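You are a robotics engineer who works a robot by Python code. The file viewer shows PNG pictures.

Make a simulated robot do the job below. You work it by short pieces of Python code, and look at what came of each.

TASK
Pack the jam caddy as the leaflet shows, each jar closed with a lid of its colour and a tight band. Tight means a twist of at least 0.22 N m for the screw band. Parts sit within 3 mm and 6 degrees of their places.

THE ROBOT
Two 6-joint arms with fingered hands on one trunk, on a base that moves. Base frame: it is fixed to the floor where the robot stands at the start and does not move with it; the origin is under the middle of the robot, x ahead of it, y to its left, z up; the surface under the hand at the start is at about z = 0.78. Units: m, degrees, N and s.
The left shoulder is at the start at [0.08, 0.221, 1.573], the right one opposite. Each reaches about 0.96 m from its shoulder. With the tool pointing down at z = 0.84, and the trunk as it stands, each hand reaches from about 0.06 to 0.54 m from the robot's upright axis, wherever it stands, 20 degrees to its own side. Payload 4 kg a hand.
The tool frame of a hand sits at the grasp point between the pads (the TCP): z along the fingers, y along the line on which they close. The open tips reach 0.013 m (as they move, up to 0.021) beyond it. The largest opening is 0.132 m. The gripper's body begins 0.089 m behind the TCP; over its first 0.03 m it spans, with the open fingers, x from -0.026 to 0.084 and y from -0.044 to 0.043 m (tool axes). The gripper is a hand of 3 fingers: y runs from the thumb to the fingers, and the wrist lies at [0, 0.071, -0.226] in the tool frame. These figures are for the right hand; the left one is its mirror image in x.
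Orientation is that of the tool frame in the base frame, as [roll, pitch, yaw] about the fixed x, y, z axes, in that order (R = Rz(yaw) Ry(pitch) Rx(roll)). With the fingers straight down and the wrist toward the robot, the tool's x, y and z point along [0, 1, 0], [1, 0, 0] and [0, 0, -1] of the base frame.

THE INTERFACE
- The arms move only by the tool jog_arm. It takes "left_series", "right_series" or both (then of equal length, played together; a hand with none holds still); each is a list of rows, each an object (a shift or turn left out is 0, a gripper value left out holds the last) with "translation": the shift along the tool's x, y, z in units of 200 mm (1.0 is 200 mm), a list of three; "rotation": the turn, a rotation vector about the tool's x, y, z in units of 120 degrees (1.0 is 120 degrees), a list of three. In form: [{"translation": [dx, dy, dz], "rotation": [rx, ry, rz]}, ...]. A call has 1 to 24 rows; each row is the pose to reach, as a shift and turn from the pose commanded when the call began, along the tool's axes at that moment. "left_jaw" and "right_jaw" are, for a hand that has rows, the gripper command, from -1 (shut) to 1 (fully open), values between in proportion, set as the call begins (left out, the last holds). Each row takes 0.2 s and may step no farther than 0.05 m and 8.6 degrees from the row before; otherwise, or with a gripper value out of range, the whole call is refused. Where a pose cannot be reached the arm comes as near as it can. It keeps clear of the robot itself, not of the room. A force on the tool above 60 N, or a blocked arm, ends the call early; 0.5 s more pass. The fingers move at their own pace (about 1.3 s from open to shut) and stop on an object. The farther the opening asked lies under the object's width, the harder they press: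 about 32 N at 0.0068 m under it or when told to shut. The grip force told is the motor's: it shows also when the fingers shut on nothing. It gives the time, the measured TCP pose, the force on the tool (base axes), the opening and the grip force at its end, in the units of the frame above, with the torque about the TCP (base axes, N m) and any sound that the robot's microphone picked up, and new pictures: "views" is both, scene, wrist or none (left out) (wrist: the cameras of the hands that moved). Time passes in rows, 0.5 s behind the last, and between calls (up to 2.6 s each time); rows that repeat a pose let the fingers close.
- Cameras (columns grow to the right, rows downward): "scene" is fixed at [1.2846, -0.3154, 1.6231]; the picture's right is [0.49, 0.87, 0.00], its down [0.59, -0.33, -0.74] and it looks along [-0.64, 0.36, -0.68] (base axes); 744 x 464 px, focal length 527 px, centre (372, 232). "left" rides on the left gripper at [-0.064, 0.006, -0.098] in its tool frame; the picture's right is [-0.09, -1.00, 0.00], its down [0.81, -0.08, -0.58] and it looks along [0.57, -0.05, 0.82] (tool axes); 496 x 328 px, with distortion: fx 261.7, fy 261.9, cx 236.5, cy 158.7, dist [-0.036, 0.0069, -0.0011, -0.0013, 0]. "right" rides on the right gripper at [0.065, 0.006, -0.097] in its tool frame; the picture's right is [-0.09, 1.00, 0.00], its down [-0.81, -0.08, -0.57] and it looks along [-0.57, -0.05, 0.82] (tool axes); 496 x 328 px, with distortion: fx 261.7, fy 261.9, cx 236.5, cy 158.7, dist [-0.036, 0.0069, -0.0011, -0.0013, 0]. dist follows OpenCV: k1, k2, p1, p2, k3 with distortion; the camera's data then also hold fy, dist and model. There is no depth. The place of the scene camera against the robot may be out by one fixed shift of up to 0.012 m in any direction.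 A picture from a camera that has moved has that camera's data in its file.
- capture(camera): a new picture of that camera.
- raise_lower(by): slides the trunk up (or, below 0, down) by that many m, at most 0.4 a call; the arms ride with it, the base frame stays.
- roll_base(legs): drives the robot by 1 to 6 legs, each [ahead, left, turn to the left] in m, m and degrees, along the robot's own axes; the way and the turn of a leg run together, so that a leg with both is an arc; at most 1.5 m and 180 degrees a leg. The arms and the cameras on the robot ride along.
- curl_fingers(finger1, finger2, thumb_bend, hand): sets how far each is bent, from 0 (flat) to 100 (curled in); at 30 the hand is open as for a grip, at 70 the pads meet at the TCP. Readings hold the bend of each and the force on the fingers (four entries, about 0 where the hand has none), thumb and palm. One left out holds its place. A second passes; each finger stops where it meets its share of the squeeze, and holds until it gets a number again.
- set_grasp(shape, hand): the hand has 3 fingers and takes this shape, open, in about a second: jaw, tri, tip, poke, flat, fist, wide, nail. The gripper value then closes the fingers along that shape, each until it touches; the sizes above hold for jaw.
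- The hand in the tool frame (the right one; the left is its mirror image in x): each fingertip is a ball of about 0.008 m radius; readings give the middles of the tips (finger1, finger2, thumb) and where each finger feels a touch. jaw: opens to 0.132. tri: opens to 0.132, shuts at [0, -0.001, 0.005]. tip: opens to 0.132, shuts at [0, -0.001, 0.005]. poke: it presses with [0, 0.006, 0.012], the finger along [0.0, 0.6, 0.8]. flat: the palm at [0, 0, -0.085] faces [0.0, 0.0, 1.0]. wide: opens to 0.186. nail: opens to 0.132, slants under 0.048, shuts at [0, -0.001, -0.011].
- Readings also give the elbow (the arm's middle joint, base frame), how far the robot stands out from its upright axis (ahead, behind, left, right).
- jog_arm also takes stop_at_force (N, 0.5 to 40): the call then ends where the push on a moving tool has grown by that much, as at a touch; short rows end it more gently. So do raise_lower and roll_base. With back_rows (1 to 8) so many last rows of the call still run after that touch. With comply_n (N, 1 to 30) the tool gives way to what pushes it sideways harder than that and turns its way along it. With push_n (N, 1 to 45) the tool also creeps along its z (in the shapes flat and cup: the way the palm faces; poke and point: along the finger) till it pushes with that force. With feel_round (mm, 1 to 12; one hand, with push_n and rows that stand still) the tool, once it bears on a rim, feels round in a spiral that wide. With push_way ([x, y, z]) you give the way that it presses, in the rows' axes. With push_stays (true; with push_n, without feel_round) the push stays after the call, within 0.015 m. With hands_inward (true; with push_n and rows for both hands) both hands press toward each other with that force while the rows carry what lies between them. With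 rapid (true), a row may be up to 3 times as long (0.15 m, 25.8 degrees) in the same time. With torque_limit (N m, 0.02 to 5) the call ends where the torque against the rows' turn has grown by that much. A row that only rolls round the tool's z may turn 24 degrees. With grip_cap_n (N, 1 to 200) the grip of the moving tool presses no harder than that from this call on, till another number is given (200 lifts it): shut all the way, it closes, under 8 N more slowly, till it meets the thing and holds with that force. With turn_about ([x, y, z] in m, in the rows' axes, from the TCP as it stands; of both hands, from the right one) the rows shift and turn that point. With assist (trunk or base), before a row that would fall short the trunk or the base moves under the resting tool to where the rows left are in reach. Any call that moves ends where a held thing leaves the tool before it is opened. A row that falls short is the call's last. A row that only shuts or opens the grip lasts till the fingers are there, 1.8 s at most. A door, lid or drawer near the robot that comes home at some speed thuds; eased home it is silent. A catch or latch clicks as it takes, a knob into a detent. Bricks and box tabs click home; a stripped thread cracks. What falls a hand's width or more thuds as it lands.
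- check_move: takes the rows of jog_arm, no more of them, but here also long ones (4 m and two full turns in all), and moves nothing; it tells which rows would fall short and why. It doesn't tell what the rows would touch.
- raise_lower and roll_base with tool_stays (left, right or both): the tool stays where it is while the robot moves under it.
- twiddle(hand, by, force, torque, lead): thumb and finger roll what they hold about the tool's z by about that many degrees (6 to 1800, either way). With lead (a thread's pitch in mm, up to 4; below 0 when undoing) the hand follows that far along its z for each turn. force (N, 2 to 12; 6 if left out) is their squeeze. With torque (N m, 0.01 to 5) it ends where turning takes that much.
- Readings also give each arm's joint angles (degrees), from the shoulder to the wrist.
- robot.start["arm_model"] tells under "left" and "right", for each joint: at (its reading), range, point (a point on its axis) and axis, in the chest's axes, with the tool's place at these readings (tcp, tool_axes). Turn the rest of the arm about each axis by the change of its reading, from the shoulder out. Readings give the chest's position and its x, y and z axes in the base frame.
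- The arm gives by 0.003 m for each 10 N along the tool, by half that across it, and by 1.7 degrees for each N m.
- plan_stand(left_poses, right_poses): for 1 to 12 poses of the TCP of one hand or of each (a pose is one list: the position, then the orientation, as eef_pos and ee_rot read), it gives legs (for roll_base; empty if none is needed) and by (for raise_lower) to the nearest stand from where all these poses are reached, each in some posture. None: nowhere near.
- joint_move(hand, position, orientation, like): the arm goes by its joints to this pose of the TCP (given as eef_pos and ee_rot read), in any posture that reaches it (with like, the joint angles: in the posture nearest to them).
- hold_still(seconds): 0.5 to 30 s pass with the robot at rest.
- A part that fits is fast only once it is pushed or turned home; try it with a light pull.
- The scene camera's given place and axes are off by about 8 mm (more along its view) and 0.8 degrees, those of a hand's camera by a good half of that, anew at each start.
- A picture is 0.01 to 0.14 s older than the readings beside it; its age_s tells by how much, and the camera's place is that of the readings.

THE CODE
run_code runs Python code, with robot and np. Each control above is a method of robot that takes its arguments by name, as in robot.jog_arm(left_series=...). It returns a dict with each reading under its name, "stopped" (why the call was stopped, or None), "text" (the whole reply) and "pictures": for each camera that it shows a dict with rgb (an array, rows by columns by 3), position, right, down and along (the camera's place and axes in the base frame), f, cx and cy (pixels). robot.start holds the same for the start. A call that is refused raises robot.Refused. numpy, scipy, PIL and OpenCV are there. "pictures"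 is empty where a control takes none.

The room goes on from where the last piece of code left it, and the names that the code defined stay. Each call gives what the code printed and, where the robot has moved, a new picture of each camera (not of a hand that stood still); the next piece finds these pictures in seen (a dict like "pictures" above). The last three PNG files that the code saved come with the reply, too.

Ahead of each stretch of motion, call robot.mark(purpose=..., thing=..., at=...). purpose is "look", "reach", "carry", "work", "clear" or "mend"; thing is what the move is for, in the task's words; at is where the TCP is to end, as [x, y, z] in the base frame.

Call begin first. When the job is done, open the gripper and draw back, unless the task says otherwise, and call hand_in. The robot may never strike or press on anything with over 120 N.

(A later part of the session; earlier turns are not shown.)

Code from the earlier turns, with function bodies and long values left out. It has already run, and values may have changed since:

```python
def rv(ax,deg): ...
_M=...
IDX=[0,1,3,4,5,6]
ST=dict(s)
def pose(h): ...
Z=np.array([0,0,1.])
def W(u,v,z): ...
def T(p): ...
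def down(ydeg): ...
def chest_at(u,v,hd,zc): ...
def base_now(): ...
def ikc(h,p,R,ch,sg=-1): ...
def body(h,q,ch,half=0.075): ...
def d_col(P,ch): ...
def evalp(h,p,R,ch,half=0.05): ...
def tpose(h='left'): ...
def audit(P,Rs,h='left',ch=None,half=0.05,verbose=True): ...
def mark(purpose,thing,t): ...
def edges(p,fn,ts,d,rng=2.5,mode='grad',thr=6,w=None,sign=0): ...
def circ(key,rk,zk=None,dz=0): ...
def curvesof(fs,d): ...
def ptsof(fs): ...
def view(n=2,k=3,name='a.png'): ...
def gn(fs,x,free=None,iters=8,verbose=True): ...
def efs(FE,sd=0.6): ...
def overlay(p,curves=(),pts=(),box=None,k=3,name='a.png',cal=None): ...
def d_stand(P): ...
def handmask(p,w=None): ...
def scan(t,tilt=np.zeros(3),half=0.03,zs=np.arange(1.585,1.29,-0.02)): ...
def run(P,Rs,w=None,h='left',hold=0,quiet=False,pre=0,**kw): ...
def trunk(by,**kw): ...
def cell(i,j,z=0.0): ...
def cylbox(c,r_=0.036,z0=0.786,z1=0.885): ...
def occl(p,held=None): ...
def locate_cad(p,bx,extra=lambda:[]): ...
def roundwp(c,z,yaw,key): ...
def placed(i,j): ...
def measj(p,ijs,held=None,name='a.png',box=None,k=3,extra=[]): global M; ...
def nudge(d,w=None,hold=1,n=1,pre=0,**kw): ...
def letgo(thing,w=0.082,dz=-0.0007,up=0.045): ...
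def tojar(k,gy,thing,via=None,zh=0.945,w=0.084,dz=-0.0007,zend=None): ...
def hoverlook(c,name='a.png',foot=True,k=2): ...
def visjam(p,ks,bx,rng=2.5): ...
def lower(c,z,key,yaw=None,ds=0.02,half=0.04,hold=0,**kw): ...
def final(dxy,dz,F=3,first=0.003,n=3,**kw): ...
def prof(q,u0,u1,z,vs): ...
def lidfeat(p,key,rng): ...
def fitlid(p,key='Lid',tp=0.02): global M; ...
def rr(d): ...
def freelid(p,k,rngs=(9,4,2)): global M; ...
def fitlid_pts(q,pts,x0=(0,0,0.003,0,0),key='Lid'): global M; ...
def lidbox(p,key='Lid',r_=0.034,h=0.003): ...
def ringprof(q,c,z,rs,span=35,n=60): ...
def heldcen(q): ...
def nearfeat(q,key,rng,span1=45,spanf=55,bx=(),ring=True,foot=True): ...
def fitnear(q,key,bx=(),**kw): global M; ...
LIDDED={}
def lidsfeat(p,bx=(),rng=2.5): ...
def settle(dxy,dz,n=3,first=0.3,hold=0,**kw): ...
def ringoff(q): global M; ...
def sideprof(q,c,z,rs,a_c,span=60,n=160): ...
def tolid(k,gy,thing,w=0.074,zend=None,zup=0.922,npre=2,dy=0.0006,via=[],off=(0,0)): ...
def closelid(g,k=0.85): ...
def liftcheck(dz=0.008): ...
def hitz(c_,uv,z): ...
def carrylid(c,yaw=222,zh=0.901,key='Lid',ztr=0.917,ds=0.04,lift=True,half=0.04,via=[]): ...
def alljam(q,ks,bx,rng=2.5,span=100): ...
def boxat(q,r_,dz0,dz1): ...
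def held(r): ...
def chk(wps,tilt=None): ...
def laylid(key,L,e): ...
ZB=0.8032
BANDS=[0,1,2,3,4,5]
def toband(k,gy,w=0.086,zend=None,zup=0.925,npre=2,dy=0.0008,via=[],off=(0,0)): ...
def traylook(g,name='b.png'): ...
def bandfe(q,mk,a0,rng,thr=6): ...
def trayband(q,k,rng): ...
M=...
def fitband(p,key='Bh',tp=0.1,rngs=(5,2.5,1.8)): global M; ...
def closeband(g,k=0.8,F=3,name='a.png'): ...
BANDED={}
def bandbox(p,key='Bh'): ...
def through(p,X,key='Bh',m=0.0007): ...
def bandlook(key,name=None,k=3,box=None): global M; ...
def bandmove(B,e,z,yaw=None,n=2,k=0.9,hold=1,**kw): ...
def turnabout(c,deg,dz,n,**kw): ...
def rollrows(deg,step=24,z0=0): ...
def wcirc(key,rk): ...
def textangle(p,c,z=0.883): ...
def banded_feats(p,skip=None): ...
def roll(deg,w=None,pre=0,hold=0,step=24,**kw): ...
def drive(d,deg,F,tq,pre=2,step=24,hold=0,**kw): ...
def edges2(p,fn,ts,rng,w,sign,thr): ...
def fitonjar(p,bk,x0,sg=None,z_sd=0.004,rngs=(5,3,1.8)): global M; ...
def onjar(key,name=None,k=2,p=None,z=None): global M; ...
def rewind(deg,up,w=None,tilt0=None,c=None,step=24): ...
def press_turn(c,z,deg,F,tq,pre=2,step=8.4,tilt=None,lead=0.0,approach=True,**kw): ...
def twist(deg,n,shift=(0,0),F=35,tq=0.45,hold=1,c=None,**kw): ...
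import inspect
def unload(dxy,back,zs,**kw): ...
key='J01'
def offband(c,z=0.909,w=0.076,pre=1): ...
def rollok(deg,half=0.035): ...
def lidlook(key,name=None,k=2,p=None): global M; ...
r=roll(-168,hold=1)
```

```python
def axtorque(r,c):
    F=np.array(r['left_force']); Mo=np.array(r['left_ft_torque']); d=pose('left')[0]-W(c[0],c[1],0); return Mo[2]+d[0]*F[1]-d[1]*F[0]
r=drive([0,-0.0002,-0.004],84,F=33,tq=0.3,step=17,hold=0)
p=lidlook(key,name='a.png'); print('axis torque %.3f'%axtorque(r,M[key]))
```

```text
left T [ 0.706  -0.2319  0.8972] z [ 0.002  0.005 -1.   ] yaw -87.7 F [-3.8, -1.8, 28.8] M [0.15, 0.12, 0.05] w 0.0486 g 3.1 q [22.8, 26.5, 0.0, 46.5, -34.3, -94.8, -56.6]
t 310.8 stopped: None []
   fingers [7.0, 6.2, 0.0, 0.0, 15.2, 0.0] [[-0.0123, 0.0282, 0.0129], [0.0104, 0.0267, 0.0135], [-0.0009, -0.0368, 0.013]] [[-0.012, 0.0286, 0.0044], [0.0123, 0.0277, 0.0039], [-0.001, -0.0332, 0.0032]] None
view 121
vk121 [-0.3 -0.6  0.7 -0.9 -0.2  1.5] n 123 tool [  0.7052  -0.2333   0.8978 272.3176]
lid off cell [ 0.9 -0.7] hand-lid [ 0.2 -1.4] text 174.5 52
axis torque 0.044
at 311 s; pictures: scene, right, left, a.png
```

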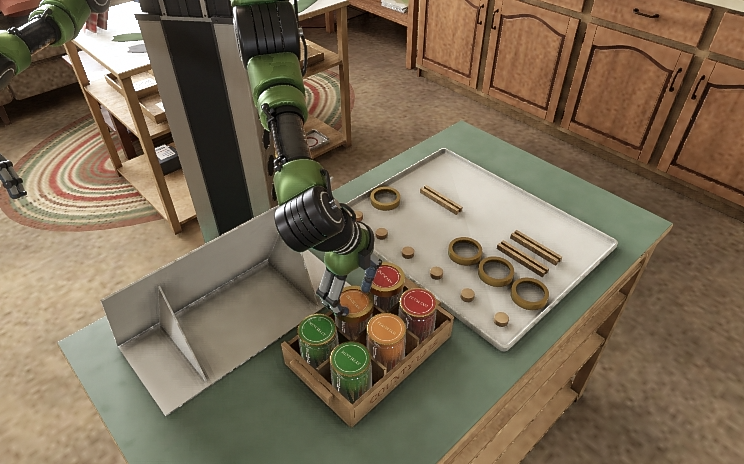

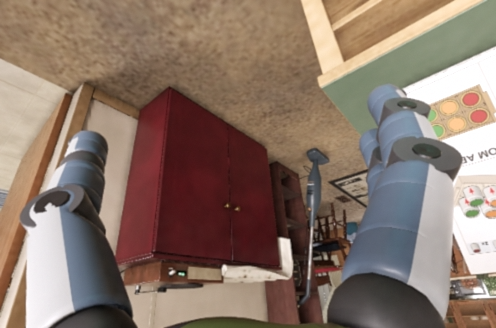

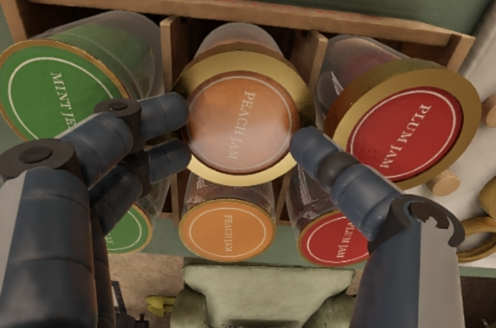

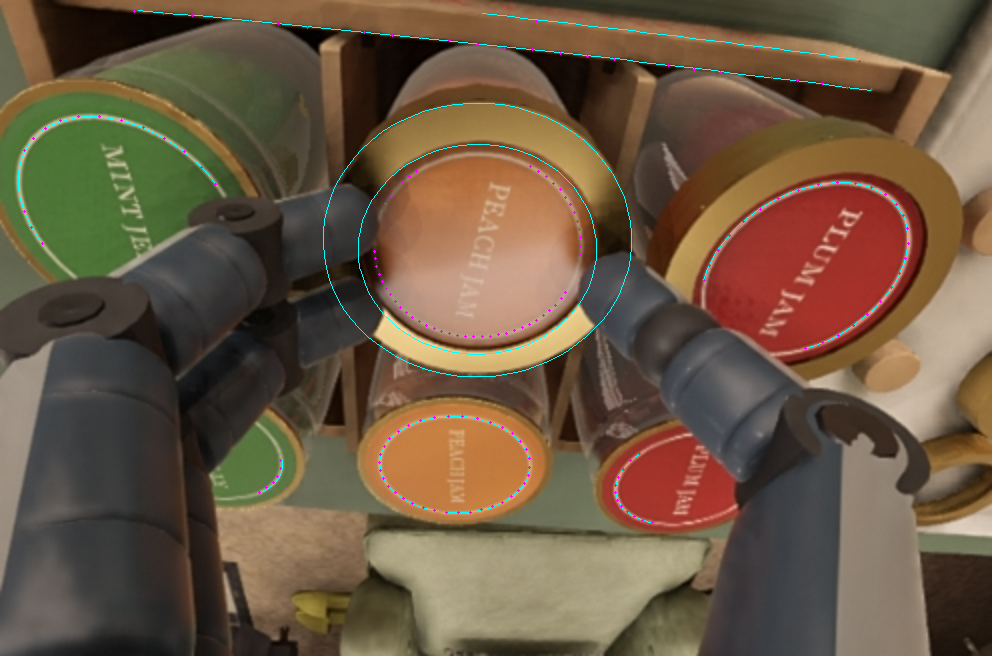

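```python
r=drive([0,0.0,0],90,F=36,tq=0.28,pre=0,step=6,hold=0)
p=lidlook(key,name='a.png'); print('axis torque %.3f'%axtorque(r,M[key]))
```

```text
left T [ 0.7086 -0.2328  0.8973] z [ 0.006 -0.001 -1.   ] yaw -134.4 F [-3.6, -0.4, 9.1] M [0.0, 0.0, 0.02] w 0.0444 g 2.7 q [22.2, 14.6, 0.0, 65.0, -40.6, -71.3, -95.7]
t 313.4 stopped: stopped in row 11 (left hand): the torque grew by the amount asked; the commanded pose is now the measured one []
   fingers [3.5, 1.7, 0.1, 0.1, 5.5, 0.0] [[-0.014, 0.0291, 0.0131], [0.0103, 0.0272, 0.0146], [-0.001, -0.0326, 0.0139]] [[-0.012, 0.0286, 0.0044], [0.0123, 0.0277, 0.0039], [-0.0002, -0.0297, 0.0029]] None
view 122
vk122 [-0.4 -0.9  0.2 -1.2  0.   1.8] n 106 tool [  0.7095  -0.2337   0.8975 225.7656]
lid off cell [ 2.3 -0.7] hand-lid [ 3.1 -1.9] text 174.5 24
axis torque 0.015
at 314 s; pictures: scene, right, left, a.png
```

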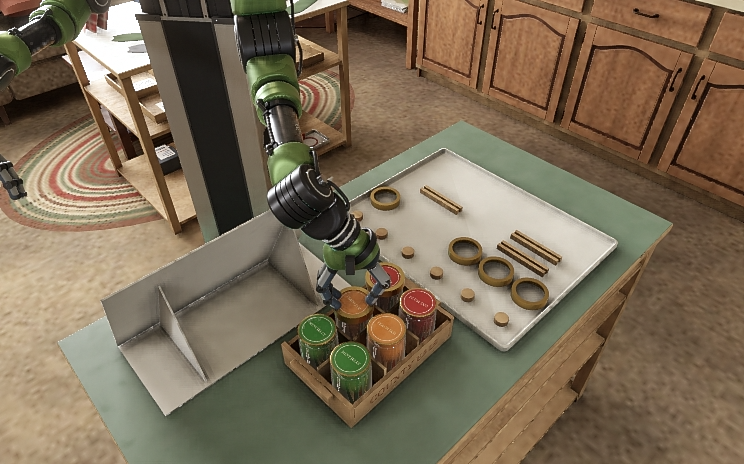

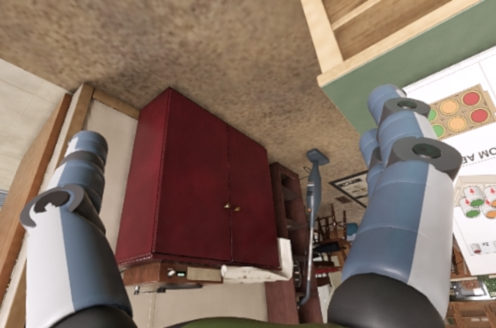

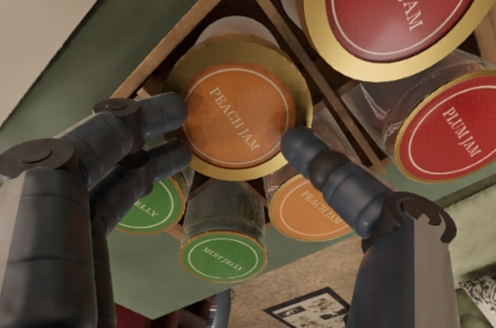

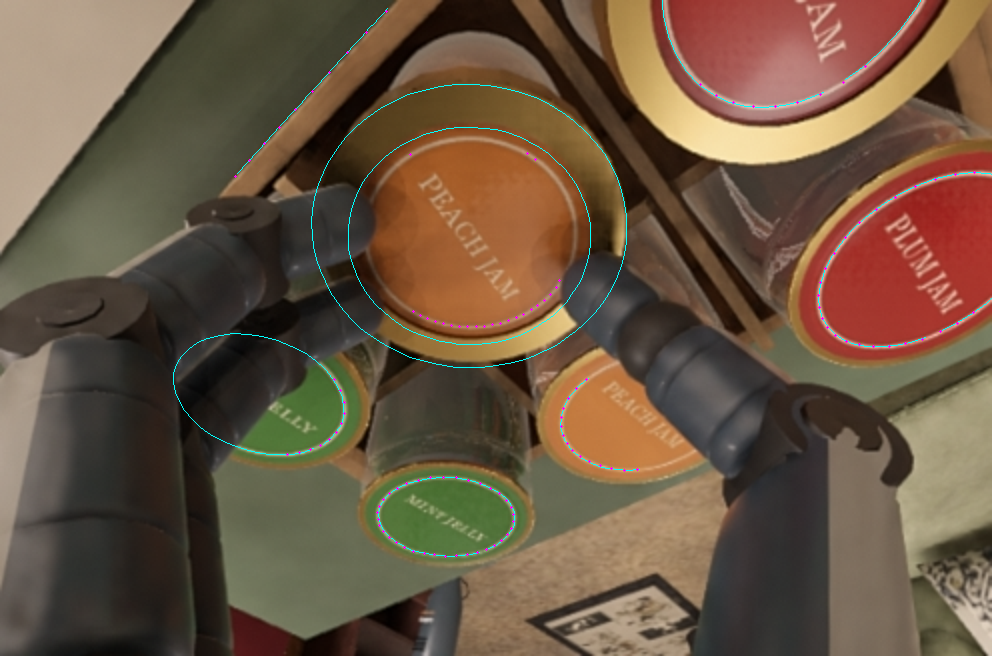

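```python
r=drive([-0.002,0.0006,0],9,F=36,tq=0.55,pre=1,step=3,hold=1)
p=lidlook(key,name='a.png'); print('axis torque %.3f'%axtorque(r,M[key]))
```

```text
left T [ 0.7111 -0.2354  0.8969] z [ 0.015 -0.002 -1.   ] yaw -142.2 F [0.2, -2.2, 35.7] M [-0.12, 0.24, 0.48] w 0.0446 g 0.9 q [22.5, 13.8, 0.0, 65.4, -40.1, -65.5, -101.6]
t 315.5 stopped: None []
   fingers [14.7, 7.9, 0.0, 0.1, 13.3, 0.1] [[-0.0138, 0.0286, 0.0135], [0.011, 0.0256, 0.0132], [-0.0031, -0.032, 0.0135]] [[-0.0127, 0.0296, 0.0041], [0.0115, 0.0271, 0.0042], [-0.0005, -0.0284, 0.0031]] None
view 123
vk123 [-0.4 -0.6  0.  -0.4  0.   1.4] n 99 tool [  0.7103  -0.2364   0.8969 217.8472]
lid off cell [ 2.3 -0.8] hand-lid [ 4.  -4.4] text 172.9 40
axis torque 0.470
at 316 s; pictures: scene, right, left, a.png
```

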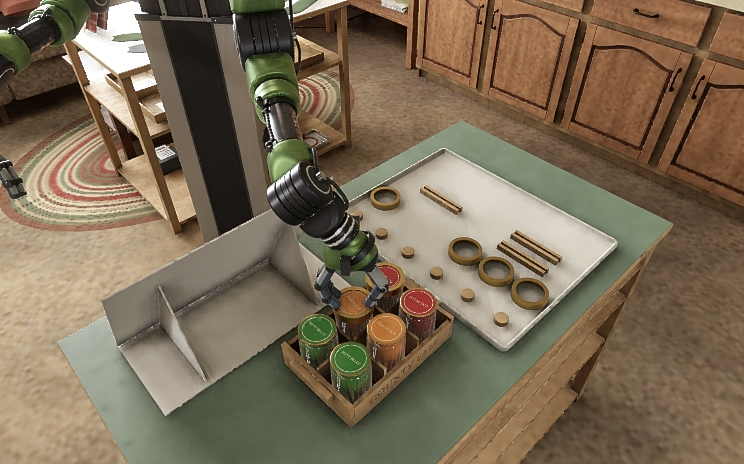

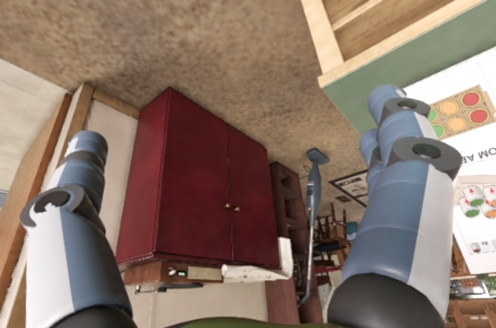

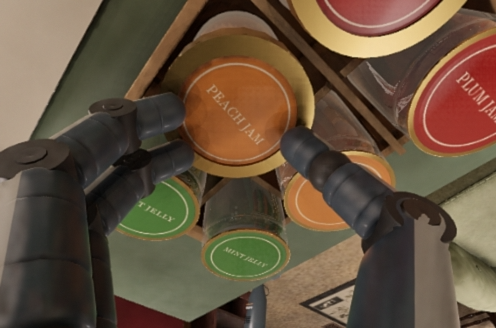

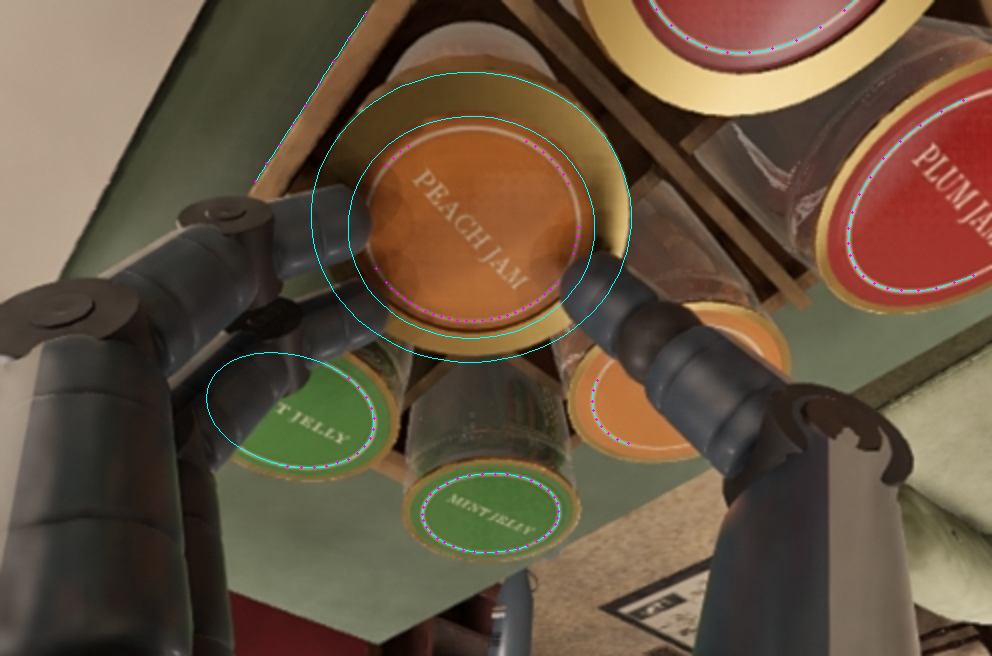

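```python
t=tpose(); mark('clear','screw band',[t[0],t[1],0.91])
r=unload((-0.0028,0.0003),3.0,[0.003,0.006,0.008,0.0095,0.011,0.016,0.023])
M['B01'][2]=0.8845
p=lidlook(key,name='a.png')
```

```text
left T [ 0.7042 -0.2327  0.9007] z [ 0.005 -0.003 -1.   ] yaw -140.3 F [-0.6, -0.2, 0.6] M [0.0, 0.03, 0.0] w 0.0445 g 0.0 q [22.4, 12.2, 0.0, 69.0, -39.7, -68.5, -101.5]
t 317.8 stopped: stopped in row 7 (left hand): the held thing left the tool; the commanded pose is now the measured one []
   err mm [ -3.3   3.4 -19.2] chest z 1.5757
   fingers [0.1, 0.1, 0.0, 0.1, 0.0, 0.0] None
view 124
vk124 [-0.7  0.1  0.8  0.5  0.   1.2] n 112 tool [  0.7042  -0.2323   0.9012 219.789 ]
lid off cell [1.3 1.4] hand-lid [-1.1 -2.5] text 176.2 53
at 318 s; pictures: scene, right, left, a.png
```

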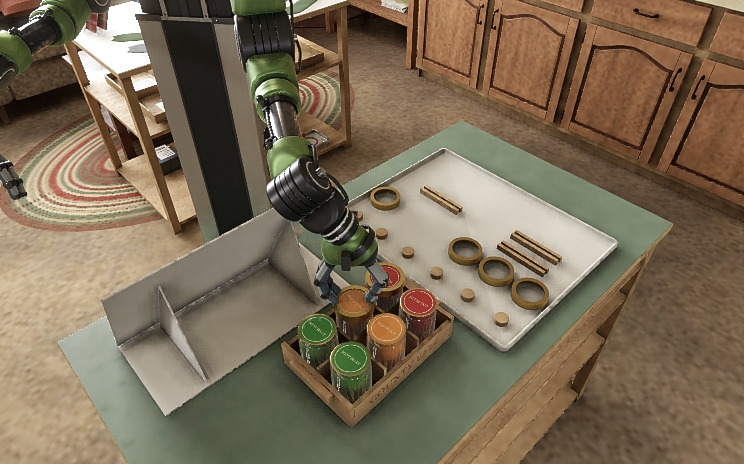

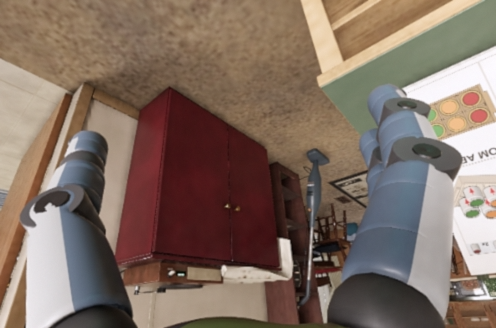

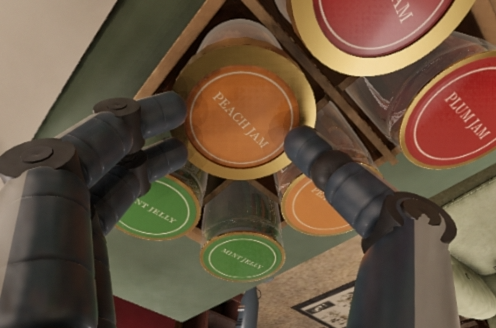

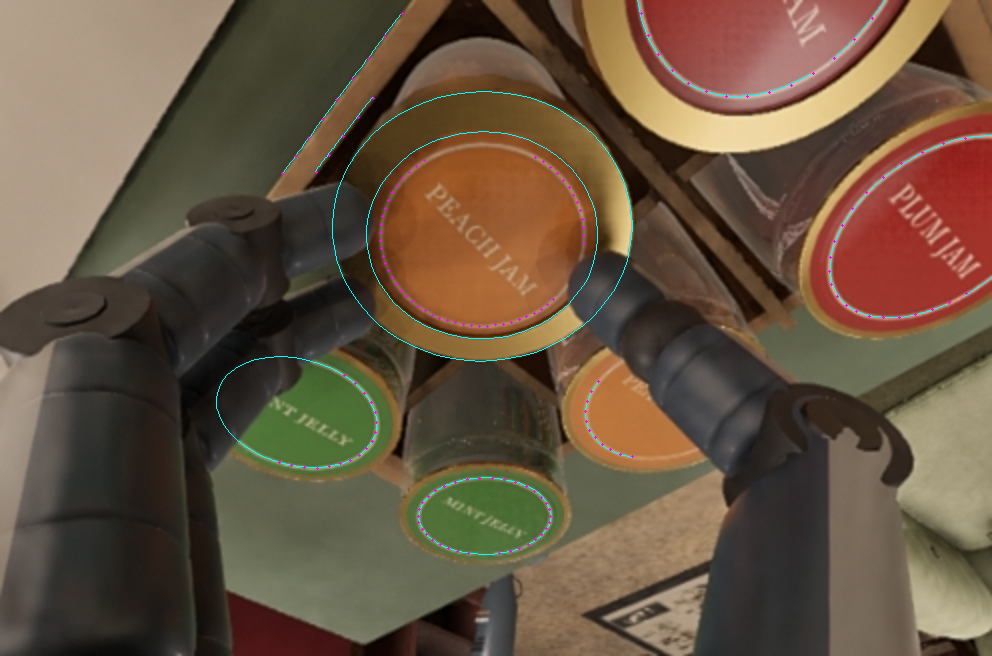

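```python
BANDED['J01']='B01'
print(M['band0'],M['band3'],M['band4'],M['band5'])
```

```text
[0.4559 0.0915] [0.7081 0.0909] [0.7913 0.0906] [0.8755 0.0908]
at 318 s; pictures: none, as the robot has not moved
```

```python
def yawranges(c,zc,z=0.899,half=0.035,ys=np.arange(130,560,5)):
    ch=chest_at(*base_now(),zc); ok=[]; 
    for y in ys:
        q,a,b=evalp('left',W(c[0],c[1],z),down(y),ch,half); ok.append(a>0.014 and b>=0.018)
    ok=np.array(ok); out=[]; i=0
    while i<len(ys):
        if ok[i]:
            j=i
            while j+1<len(ys) and ok[j+1]: j+=1
            out.append((int(ys[i]),int(ys[j]))); i=j
        i+=1
    return out
for ij in [(0,2),(1,0),(1,1),(1,2)]:
    print(ij)
    for zc in (1.577,1.55,1.53,1.51,1.49,1.47,1.45,1.43,1.40):
        print('  ',zc,yawranges(cell(*ij),zc))
print(scan([*M['band0'],ZB,238],half=0.05))
```

```text
(0, 2)
   1.577 [(130, 145), (160, 265), (395, 505), (520, 555)]
   1.55 [(130, 145), (160, 290), (375, 505), (520, 555)]
   1.53 [(130, 140), (160, 500), (520, 555)]
   1.51 [(130, 140), (160, 290), (370, 500), (520, 555)]
   1.49 [(130, 140), (160, 280), (385, 500), (520, 555)]
   1.47 [(130, 140), (160, 270), (395, 500), (520, 555)]
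   1.45 [(130, 140), (160, 265), (400, 500), (520, 555)]
   1.43 [(160, 260), (470, 485), (520, 555)]
   1.4 []
(1, 0)
   1.577 [(130, 165), (180, 270), (435, 525), (540, 555)]
   1.55 [(130, 165), (180, 285), (415, 525), (540, 555)]
   1.53 [(130, 165), (180, 305), (400, 525), (540, 555)]
   1.51 [(130, 160), (180, 325), (380, 520), (540, 555)]
   1.49 [(130, 160), (180, 310), (395, 520), (540, 555)]
   1.47 [(130, 160), (180, 295), (405, 520), (540, 555)]
   1.45 [(130, 160), (180, 290), (415, 520), (540, 555)]
   1.43 [(130, 160), (180, 180), (420, 520), (540, 540)]
   1.4 [(130, 160), (430, 520)]
(1, 1)
   1.577 [(130, 155), (170, 245), (445, 515), (530, 555)]
   1.55 [(130, 155), (170, 260), (425, 515), (530, 555)]
   1.53 [(130, 155), (170, 275), (415, 515), (530, 555)]
   1.51 [(130, 155), (170, 285), (400, 515), (530, 555)]
   1.49 [(130, 155), (175, 300), (385, 515), (535, 555)]
   1.47 [(130, 155), (175, 305), (380, 515), (535, 555)]
   1.45 [(130, 155), (175, 285), (400, 515), (535, 555)]
   1.43 [(260, 280), (410, 430)]
   1.4 []
(1, 2)
   1.577 [(130, 150), (165, 210), (465, 510), (525, 555)]
   1.55 [(130, 145), (165, 225), (445, 505), (525, 555)]
   1.53 [(130, 145), (165, 240), (435, 505), (525, 555)]
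   1.51 [(130, 145), (165, 250), (420, 505), (525, 555)]
   1.49 [(130, 145), (165, 260), (410, 505), (525, 555)]
   1.47 [(130, 145), (165, 270), (400, 505), (525, 555)]
   1.45 [(130, 145), (165, 280), (390, 505), (525, 555)]
   1.43 [(170, 295), (380, 435), (530, 555)]
   1.4 [(260, 270), (400, 400)]
 99  99  99  99  99  99  99  99  99  99  99  99  99  99  99
at 318 s; pictures: none, as the robot has not moved
```

```python
def margins(c,zc,z=0.899,ys=np.arange(280,385,10)):
    ch=chest_at(*base_now(),zc); rg=_M['left']['rng']; o=[]
    for y in ys:
        q,d=ikc('left',W(c[0],c[1],z),down(y),ch); cc,rr=body('left',q,ch,0.035)
        o.append([d,np.minimum(q-rg[:,0],rg[:,1]-q)[IDX].min(),(d_col(cc,ch)-rr).min(),(d_stand(cc)-rr).min(),q[3],q[5]])
    o=np.array(o); print(zc,'stretch %.4f jm %.1f col %.3f stand %.3f elbow>=%.0f q6 %.0f..%.0f'%(o[:,0].max(),o[:,1].min(),o[:,2].min(),o[:,3].min(),o[:,4].min(),o[:,5].min(),o[:,5].max()))
for zc in (1.55,1.54,1.535,1.53,1.525,1.52,1.51): margins(cell(0,2),zc)
margins(cell(0,1),1.5765)
print(_M['left']['rng'])
```

```text
1.55 stretch 0.7255 jm 10.7 col 0.164 stand 0.065 elbow>=13 q6 -102..-99
1.54 stretch 0.7197 jm 9.1 col 0.163 stand 0.065 elbow>=19 q6 -106..-103
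1.535 stretch 0.7168 jm 7.0 col 0.162 stand 0.065 elbow>=25 q6 -108..-104
1.53 stretch 0.7139 jm 4.9 col 0.162 stand 0.065 elbow>=28 q6 -110..-105
1.525 stretch 0.7111 jm 3.0 col 0.161 stand 0.065 elbow>=31 q6 -112..-106
1.52 stretch 0.7083 jm 1.4 col 0.161 stand 0.065 elbow>=34 q6 -114..-107
1.51 stretch 0.7027 jm -1.6 col 0.160 stand 0.065 elbow>=38 q6 -117..-109
1.5765 stretch 0.7125 jm 8.9 col 0.156 stand 0.062 elbow>=30 q6 -106..-99
[[-107.  107.]
 [ -66.  124.]
 [   0.    0.]
 [   2.  147.]
 [-164.  164.]
 [-115.  115.]
 [-172.  172.]]
at 318 s; pictures: none, as the robot has not moved
```

```python
dz=ST['chest position'][2]-1.5305
r,g=toband(0,245,zend=ZB+0.001+dz,npre=0,via=[[0.69,-0.11,0.93,228]])
p=traylook(g)
```

```text
audit n=13 stretch 0.631 jointmargin 29 bend>=44 stand 0.052 column 0.040 jump 8 ok
left T [0.4548 0.0932 0.8497] z [ 0.005 -0.001 -1.   ] yaw -115.3 F [0.8, 0.1, 0.8] M [0.0, -0.03, -0.01] w 0.0852 g 0.0 q [79.1, -23.6, 0.0, 95.3, -33.8, -42.4, -124.9]
t 321.3 stopped: None []
   err mm [-1.4  0.9  0.3] chest z 1.5771
view 125
rms 0.82 n 85 it 3
vk125 [ 0.6  0.5 -0.7  0.4 -0.5 -0.5] tool [  0.4559   0.0934   0.8489 244.6194]
rms 0.77 n 86 it 1
vk125 [ 0.6  0.5 -0.7  0.4 -0.6 -0.6] tool [  0.4559   0.0934   0.8489 244.6145]
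to go mm [  0.3  -1.2 -45.7] tips z [0.8435 0.844  0.845 ]
at 321 s; pictures: scene, left, b.png
```

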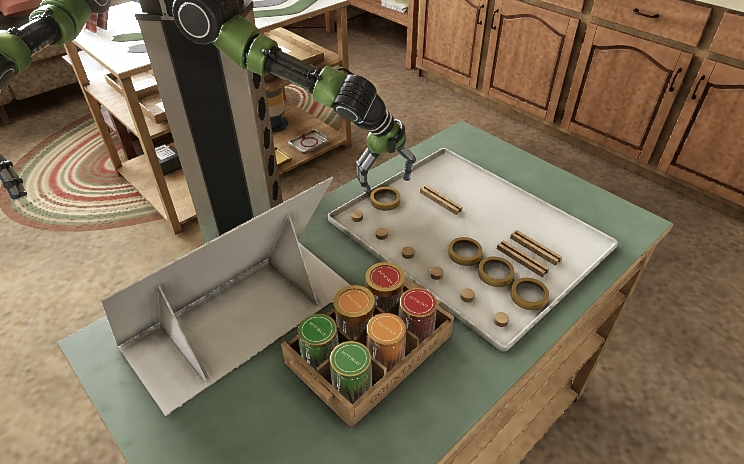

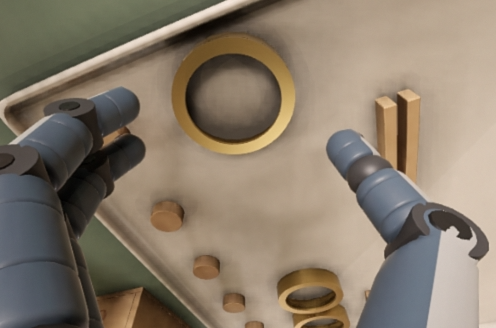

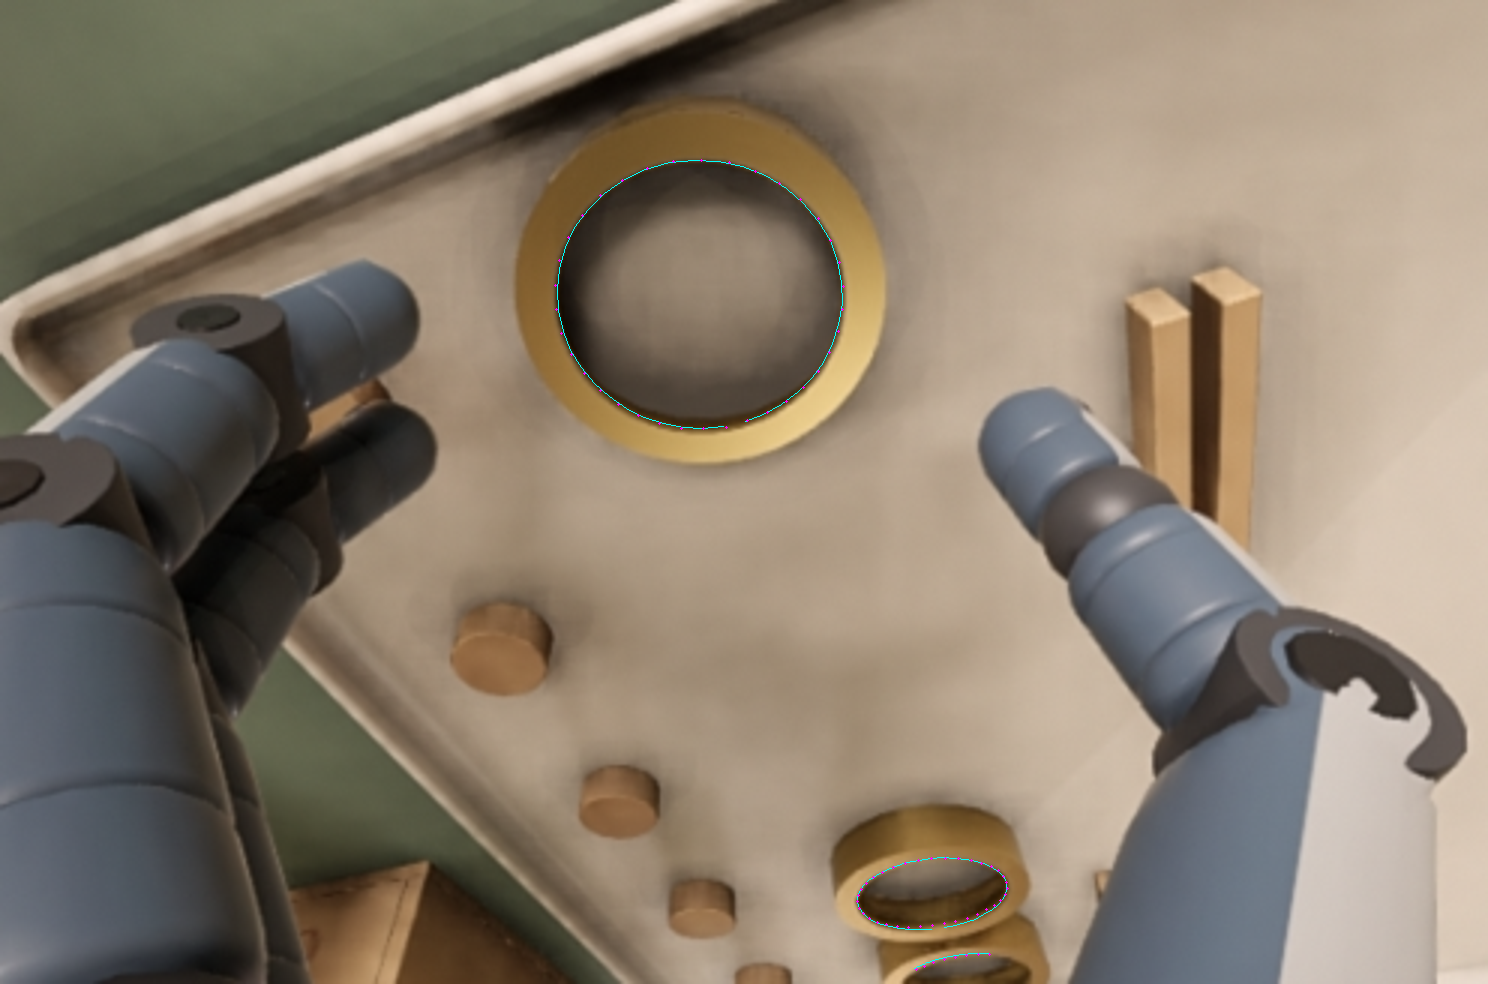

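```python
r=trunk(-0.0452)
p=traylook(g,name=None)
assert np.abs(np.array(g[:3])-tpose()[:3]).max()<0.003
r,p=closeband(g); print(M['Bh'])
```

```text
left T [0.4558 0.0933 0.805 ] z [ 0.005 -0.001 -1.   ] yaw -115.3 F [0.1, 0.0, 0.7] M [0.0, -0.01, -0.01] w 0.0852 g 0.0 q [79.1, -23.4, 0.0, 94.9, -34.0, -42.3, -124.5]
t 322.5 stopped: None []
   chest z 1.5328
view 126
rms 0.65 n 42 it 2
vk126 [ 0.8  0.3 -0.5  0.  -0.2  0. ] tool [  0.4564   0.0931   0.8035 244.7121]
rms 0.65 n 42 it 0
vk126 [ 0.8  0.3 -0.5  0.  -0.2  0. ] tool [  0.4564   0.0931   0.8035 244.7121]
to go mm [-0.2 -0.9 -0.3] tips z [0.7982 0.7987 0.7997]
left T [0.4561 0.0922 0.8041] z [ 0.005 -0.001 -1.   ] yaw -115.3 F [-0.8, -0.5, -0.2] M [-0.02, -0.01, -0.03] w 0.0685 g 1.7 q [78.8, -23.4, 0.0, 94.9, -34.1, -42.4, -124.2]
t 324.2 stopped: None []
   err mm [-0.1 -0.2  0.8] chest z 1.5328
[1.2, 1.2, 0.0, 0.0, 2.3, 0.1] [[-0.0094, 0.0362, 0.005], [0.0106, 0.0367, 0.0055], [0.0002, -0.0358, 0.0033]]
view 127
Bh [ 0.7 -0.7 -0.6] [-0.06  0.06] [36, 26] sd [0.06 0.03 0.13] [0.15 0.16]
[ 0.0007 -0.0007 -0.0006 -0.0011  0.0011]
at 324 s; pictures: scene, right, left, a.png
```

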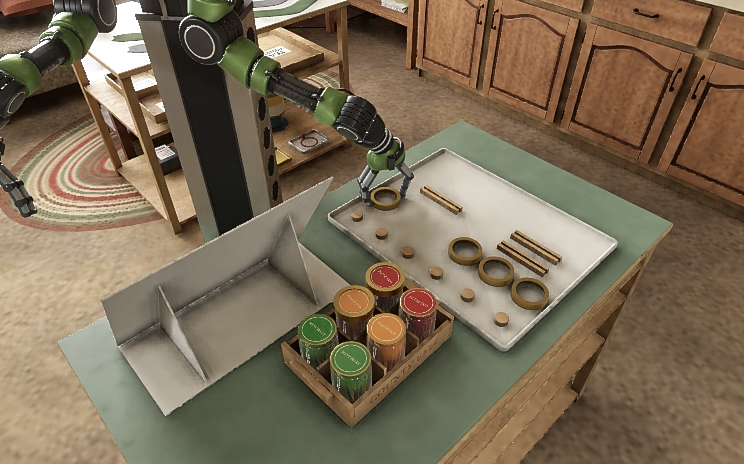

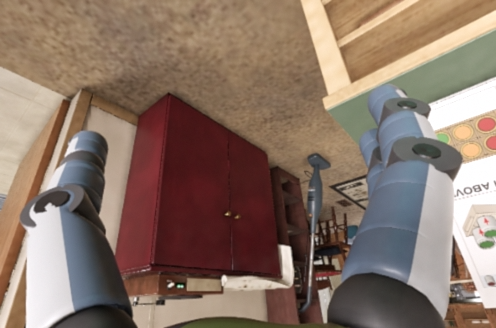

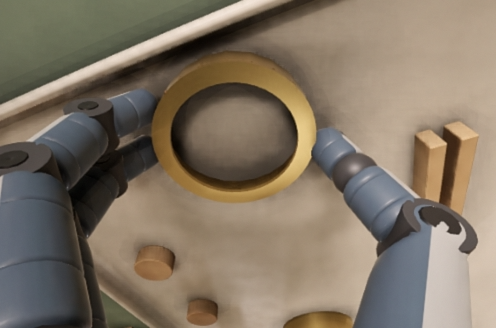

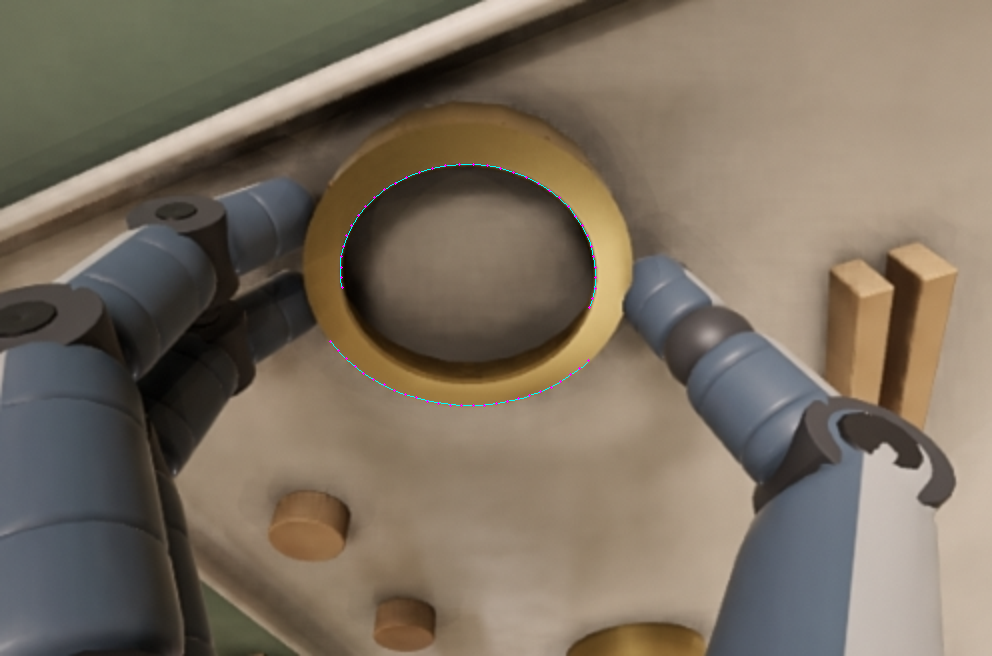

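```python
BANDS.remove(0); key='J02'; cj=(M[key][:2]+M[LIDDED[key]][:2])/2
mark('carry','screw band',[cj[0],cj[1],0.891])
r=carrylid(cj,yaw=241,zh=0.9035,key='Bh',ztr=0.92,ds=0.044,half=0.045,via=[[0.695,-0.11,0.921,241]])
p,B,e=bandlook(key,name='a.png',k=2)
```

```text
audit n=16 stretch 0.664 jointmargin 24 bend>=44 stand 0.051 column 0.038 jump 9 ok
left T [ 0.7091 -0.313   0.9036] z [-0. -0. -1.] yaw -118.9 F [0.1, 0.1, -0.7] M [-0.01, 0.01, -0.02] w 0.0685 g 2.7 q [14.1, 24.2, 0.0, 59.2, -39.6, -89.6, -80.3]
t 328.0 stopped: None []
   err mm [ 1.6  1.3 -0.5] chest z 1.5327
view 128
Bh [ 0.7 -0.4 -0.6] [-0.02  0.17] [35, 25] sd [0.07 0.03 0.14] [0.15 0.17]
vk128 [ 0.  -0.7 -0.4 -0.3  0.1 -0.4] n 80 tool [  0.7091  -0.3138   0.9027 241.0432]
tmp moved [-0.2  0.7] sd [0.12 0.16] [24]
band top [ 0.7095 -0.3145  0.9021] tilt [ 0.23 -0.07] | bottom-lid [1.8 0.3] bottom-jar [1.5 0.4] lid moved [-0.1  0.5] 42 jar off cell [ 0.7 -0.9]
at 328 s; pictures: scene, left, a.png
```

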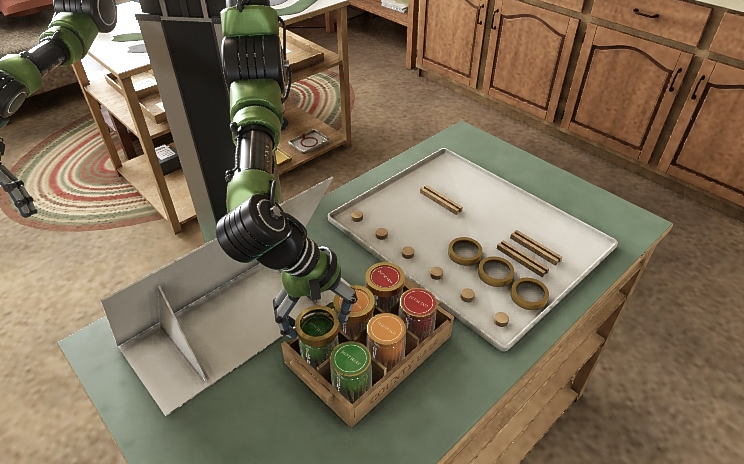

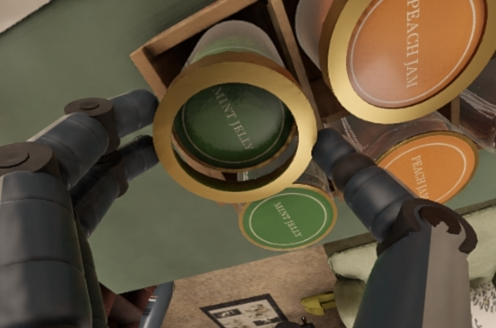

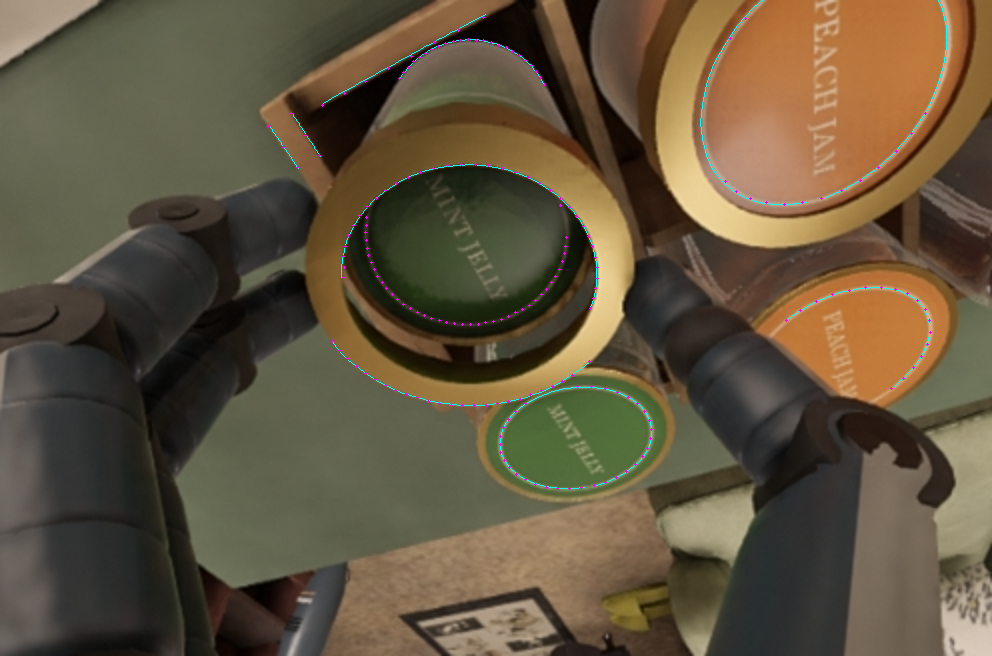

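```python
r=bandmove(B,e,0.8998,k=1.0)
p,B,e=bandlook(key)
```

```text
audit n=2 stretch 0.665 jointmargin 26 bend>=89 stand 0.057 column 0.152 jump 0 ok
left T [ 0.7078 -0.3134  0.9003] z [-0. -0. -1.] yaw -118.9 F [-0.5, -0.9, -0.3] M [0.01, 0.0, 0.02] w 0.0685 g 2.2 q [14.0, 23.9, 0.0, 59.3, -39.6, -89.4, -80.0]
t 329.9 stopped: None []
   err mm [ 0.5  0.7 -0.1] chest z 1.5327
view 129
Bh [ 0.7 -0.4 -0.7] [0.12 0.07] [35, 25] sd [0.06 0.03 0.13] [0.15 0.16]
vk129 [-0.  -0.4  0.2 -0.   0.1  0.1] n 97 tool [  0.7074  -0.3139   0.9003 241.1191]
tmp moved [-0.2  0.5] sd [0.12 0.16] [24]
band top [ 0.7079 -0.3146  0.8996] tilt [ 0.08 -0.14] | bottom-lid [0.2 0.5] bottom-jar [-0.   0.4] lid moved [ 0.  -0.3] 50 jar off cell [ 0.7 -1.1]
at 330 s; pictures: scene
```

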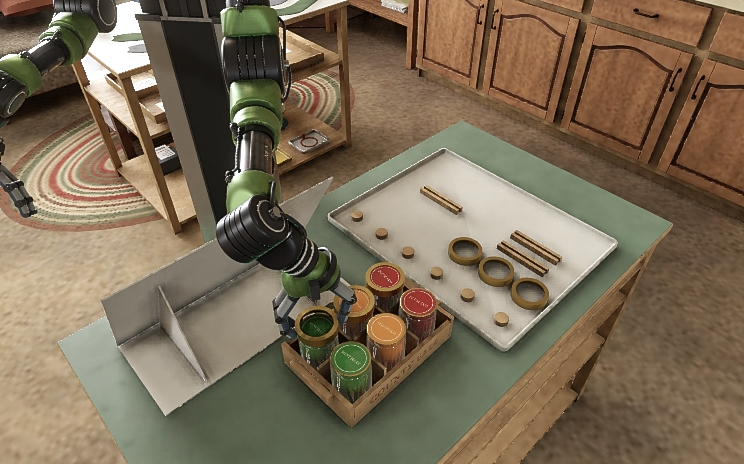

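```python
r=nudge([-0.0003,-0.0004,-0.014],n=7,hold=0,stop_at_force=2); print(r['left_finger forces'])
p,B,e=bandlook(key,name='a.png',k=2)
```

```text
left T [ 0.7088 -0.3136  0.8906] z [-0. -0. -1.] yaw -118.9 F [-0.6, -0.1, 0.0] M [0.03, -0.01, 0.03] w 0.0685 g 1.7 q [14.0, 24.5, 0.0, 56.8, -39.6, -88.0, -78.8]
t 331.7 stopped: stopped in row 7 (left hand): the force on the tool changed by as much as was asked; the commanded pose now lies on the row's line, as far along as the tool got []
   err mm [1.7 0.7 4.3] chest z 1.5327
[1.3, 1.1, 0.0, 0.0, 2.3, 0.0]
view 130
Bh [ 0.2 -0.5  0.2] [ 0.1  -0.07] [36, 26] sd [0.06 0.03 0.12] [0.14 0.15]
vk130 [-0.6 -0.3 -0.7  0.1 -0.3  1.1] n 68 tool [  0.7089  -0.3138   0.8899 241.1789]
tmp moved [1.3 0.8] sd [0.12 0.15] [23]
band top [ 0.7088 -0.3143  0.8901] tilt [-0.05 -0.13] | bottom-lid [0.6 0.3] bottom-jar [-0.5  0.3] lid moved [0.6 0.4] 34 jar off cell [ 2.2 -0.7]
at 332 s; pictures: scene, left, a.png
```

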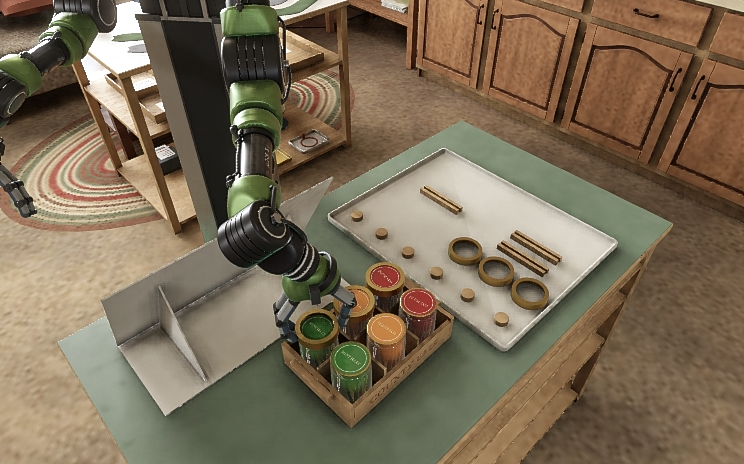

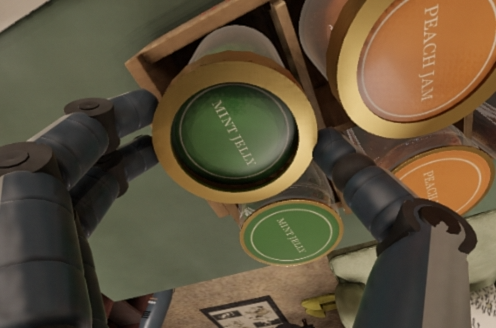

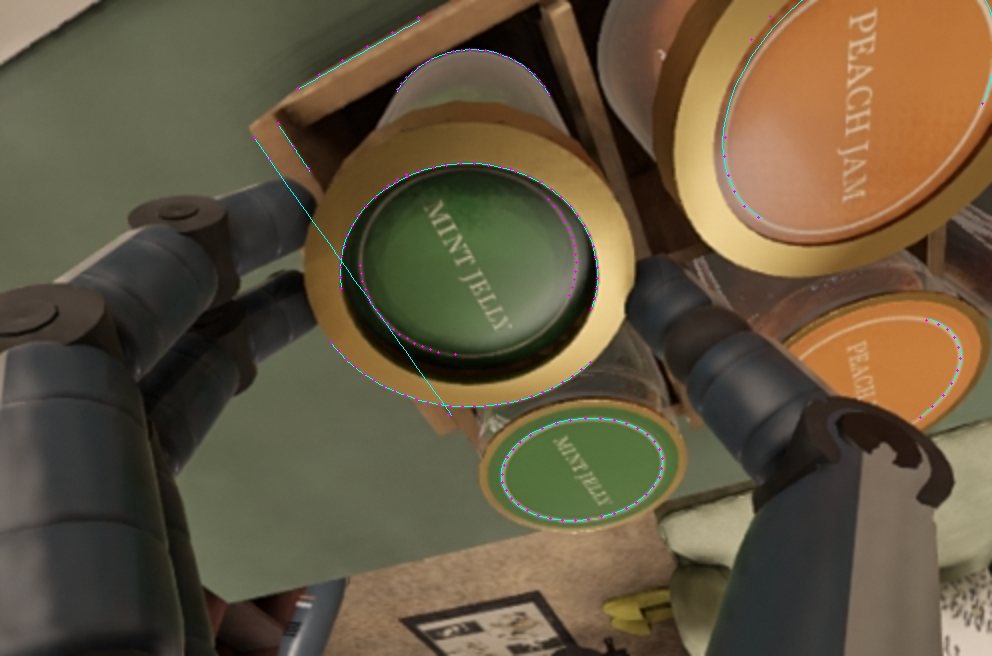

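```python
def turnabout(c,deg,dz,n,shift=(0,0),**kw):
    p0,R0=pose('left'); C=W(c[0],c[1],0); P=[];Rs=[]; d=W(shift[0],shift[1],dz)-W(0,0,0)
    for f in np.linspace(0,1,n+1)[1:]:
        Q=rv(Z,-deg*f); P.append(C+Q@(p0-C)+d*f); Rs.append(Q@R0)
    P=np.array(P); Rs=np.array(Rs); assert audit(P,Rs,half=0.045); return run(P,Rs,**kw)
mark('work','screw band',tpose())
r=turnabout(B,36,-0.0012,5,shift=(-0.0008,0.0002),hold=1); print(r['left_finger forces'])
p,B,e=bandlook(key,name='a.png',k=2); print(textangle(p,M[LIDDED[key]]))
```

```text
audit n=5 stretch 0.666 jointmargin 32 bend>=67 stand 0.039 column 0.144 jump 7 ok
left T [ 0.7057 -0.3122  0.8898] z [ 0.004  0.004 -1.   ] yaw -154.8 F [-0.3, -0.5, 1.2] M [-0.03, 0.02, 0.03] w 0.0685 g 2.7 q [14.9, 16.2, 0.0, 69.0, -37.6, -67.6, -110.3]
t 333.3 stopped: None []
   err mm [-2.7  1.5  1.1] chest z 1.5328
[1.2, 1.6, 0.0, 0.0, 2.1, 0.0]
view 131
Bh [ 1.  -0.7  0.5] [-0.16 -0.22] [31, 25] sd [0.06 0.03 0.13] [0.14 0.17]
vk131 [ 0.8 -0.4  0.2  0.1  0.1 -0.4] n 28 tool [  0.7064  -0.3133   0.8899 205.1376]
tmp moved [-2.3 -1.9] sd [0.22 0.2 ] [12]
band top [ 0.7062 -0.3145  0.8904] tilt [-0.12 -0.04] | bottom-lid [-0.3  0.7] bottom-jar [0.4 2.8] lid moved [-1.8 -0.6] 39 jar off cell [-1.3 -3.4]
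177.76915718583334
at 333 s; pictures: scene, left, a.png
```

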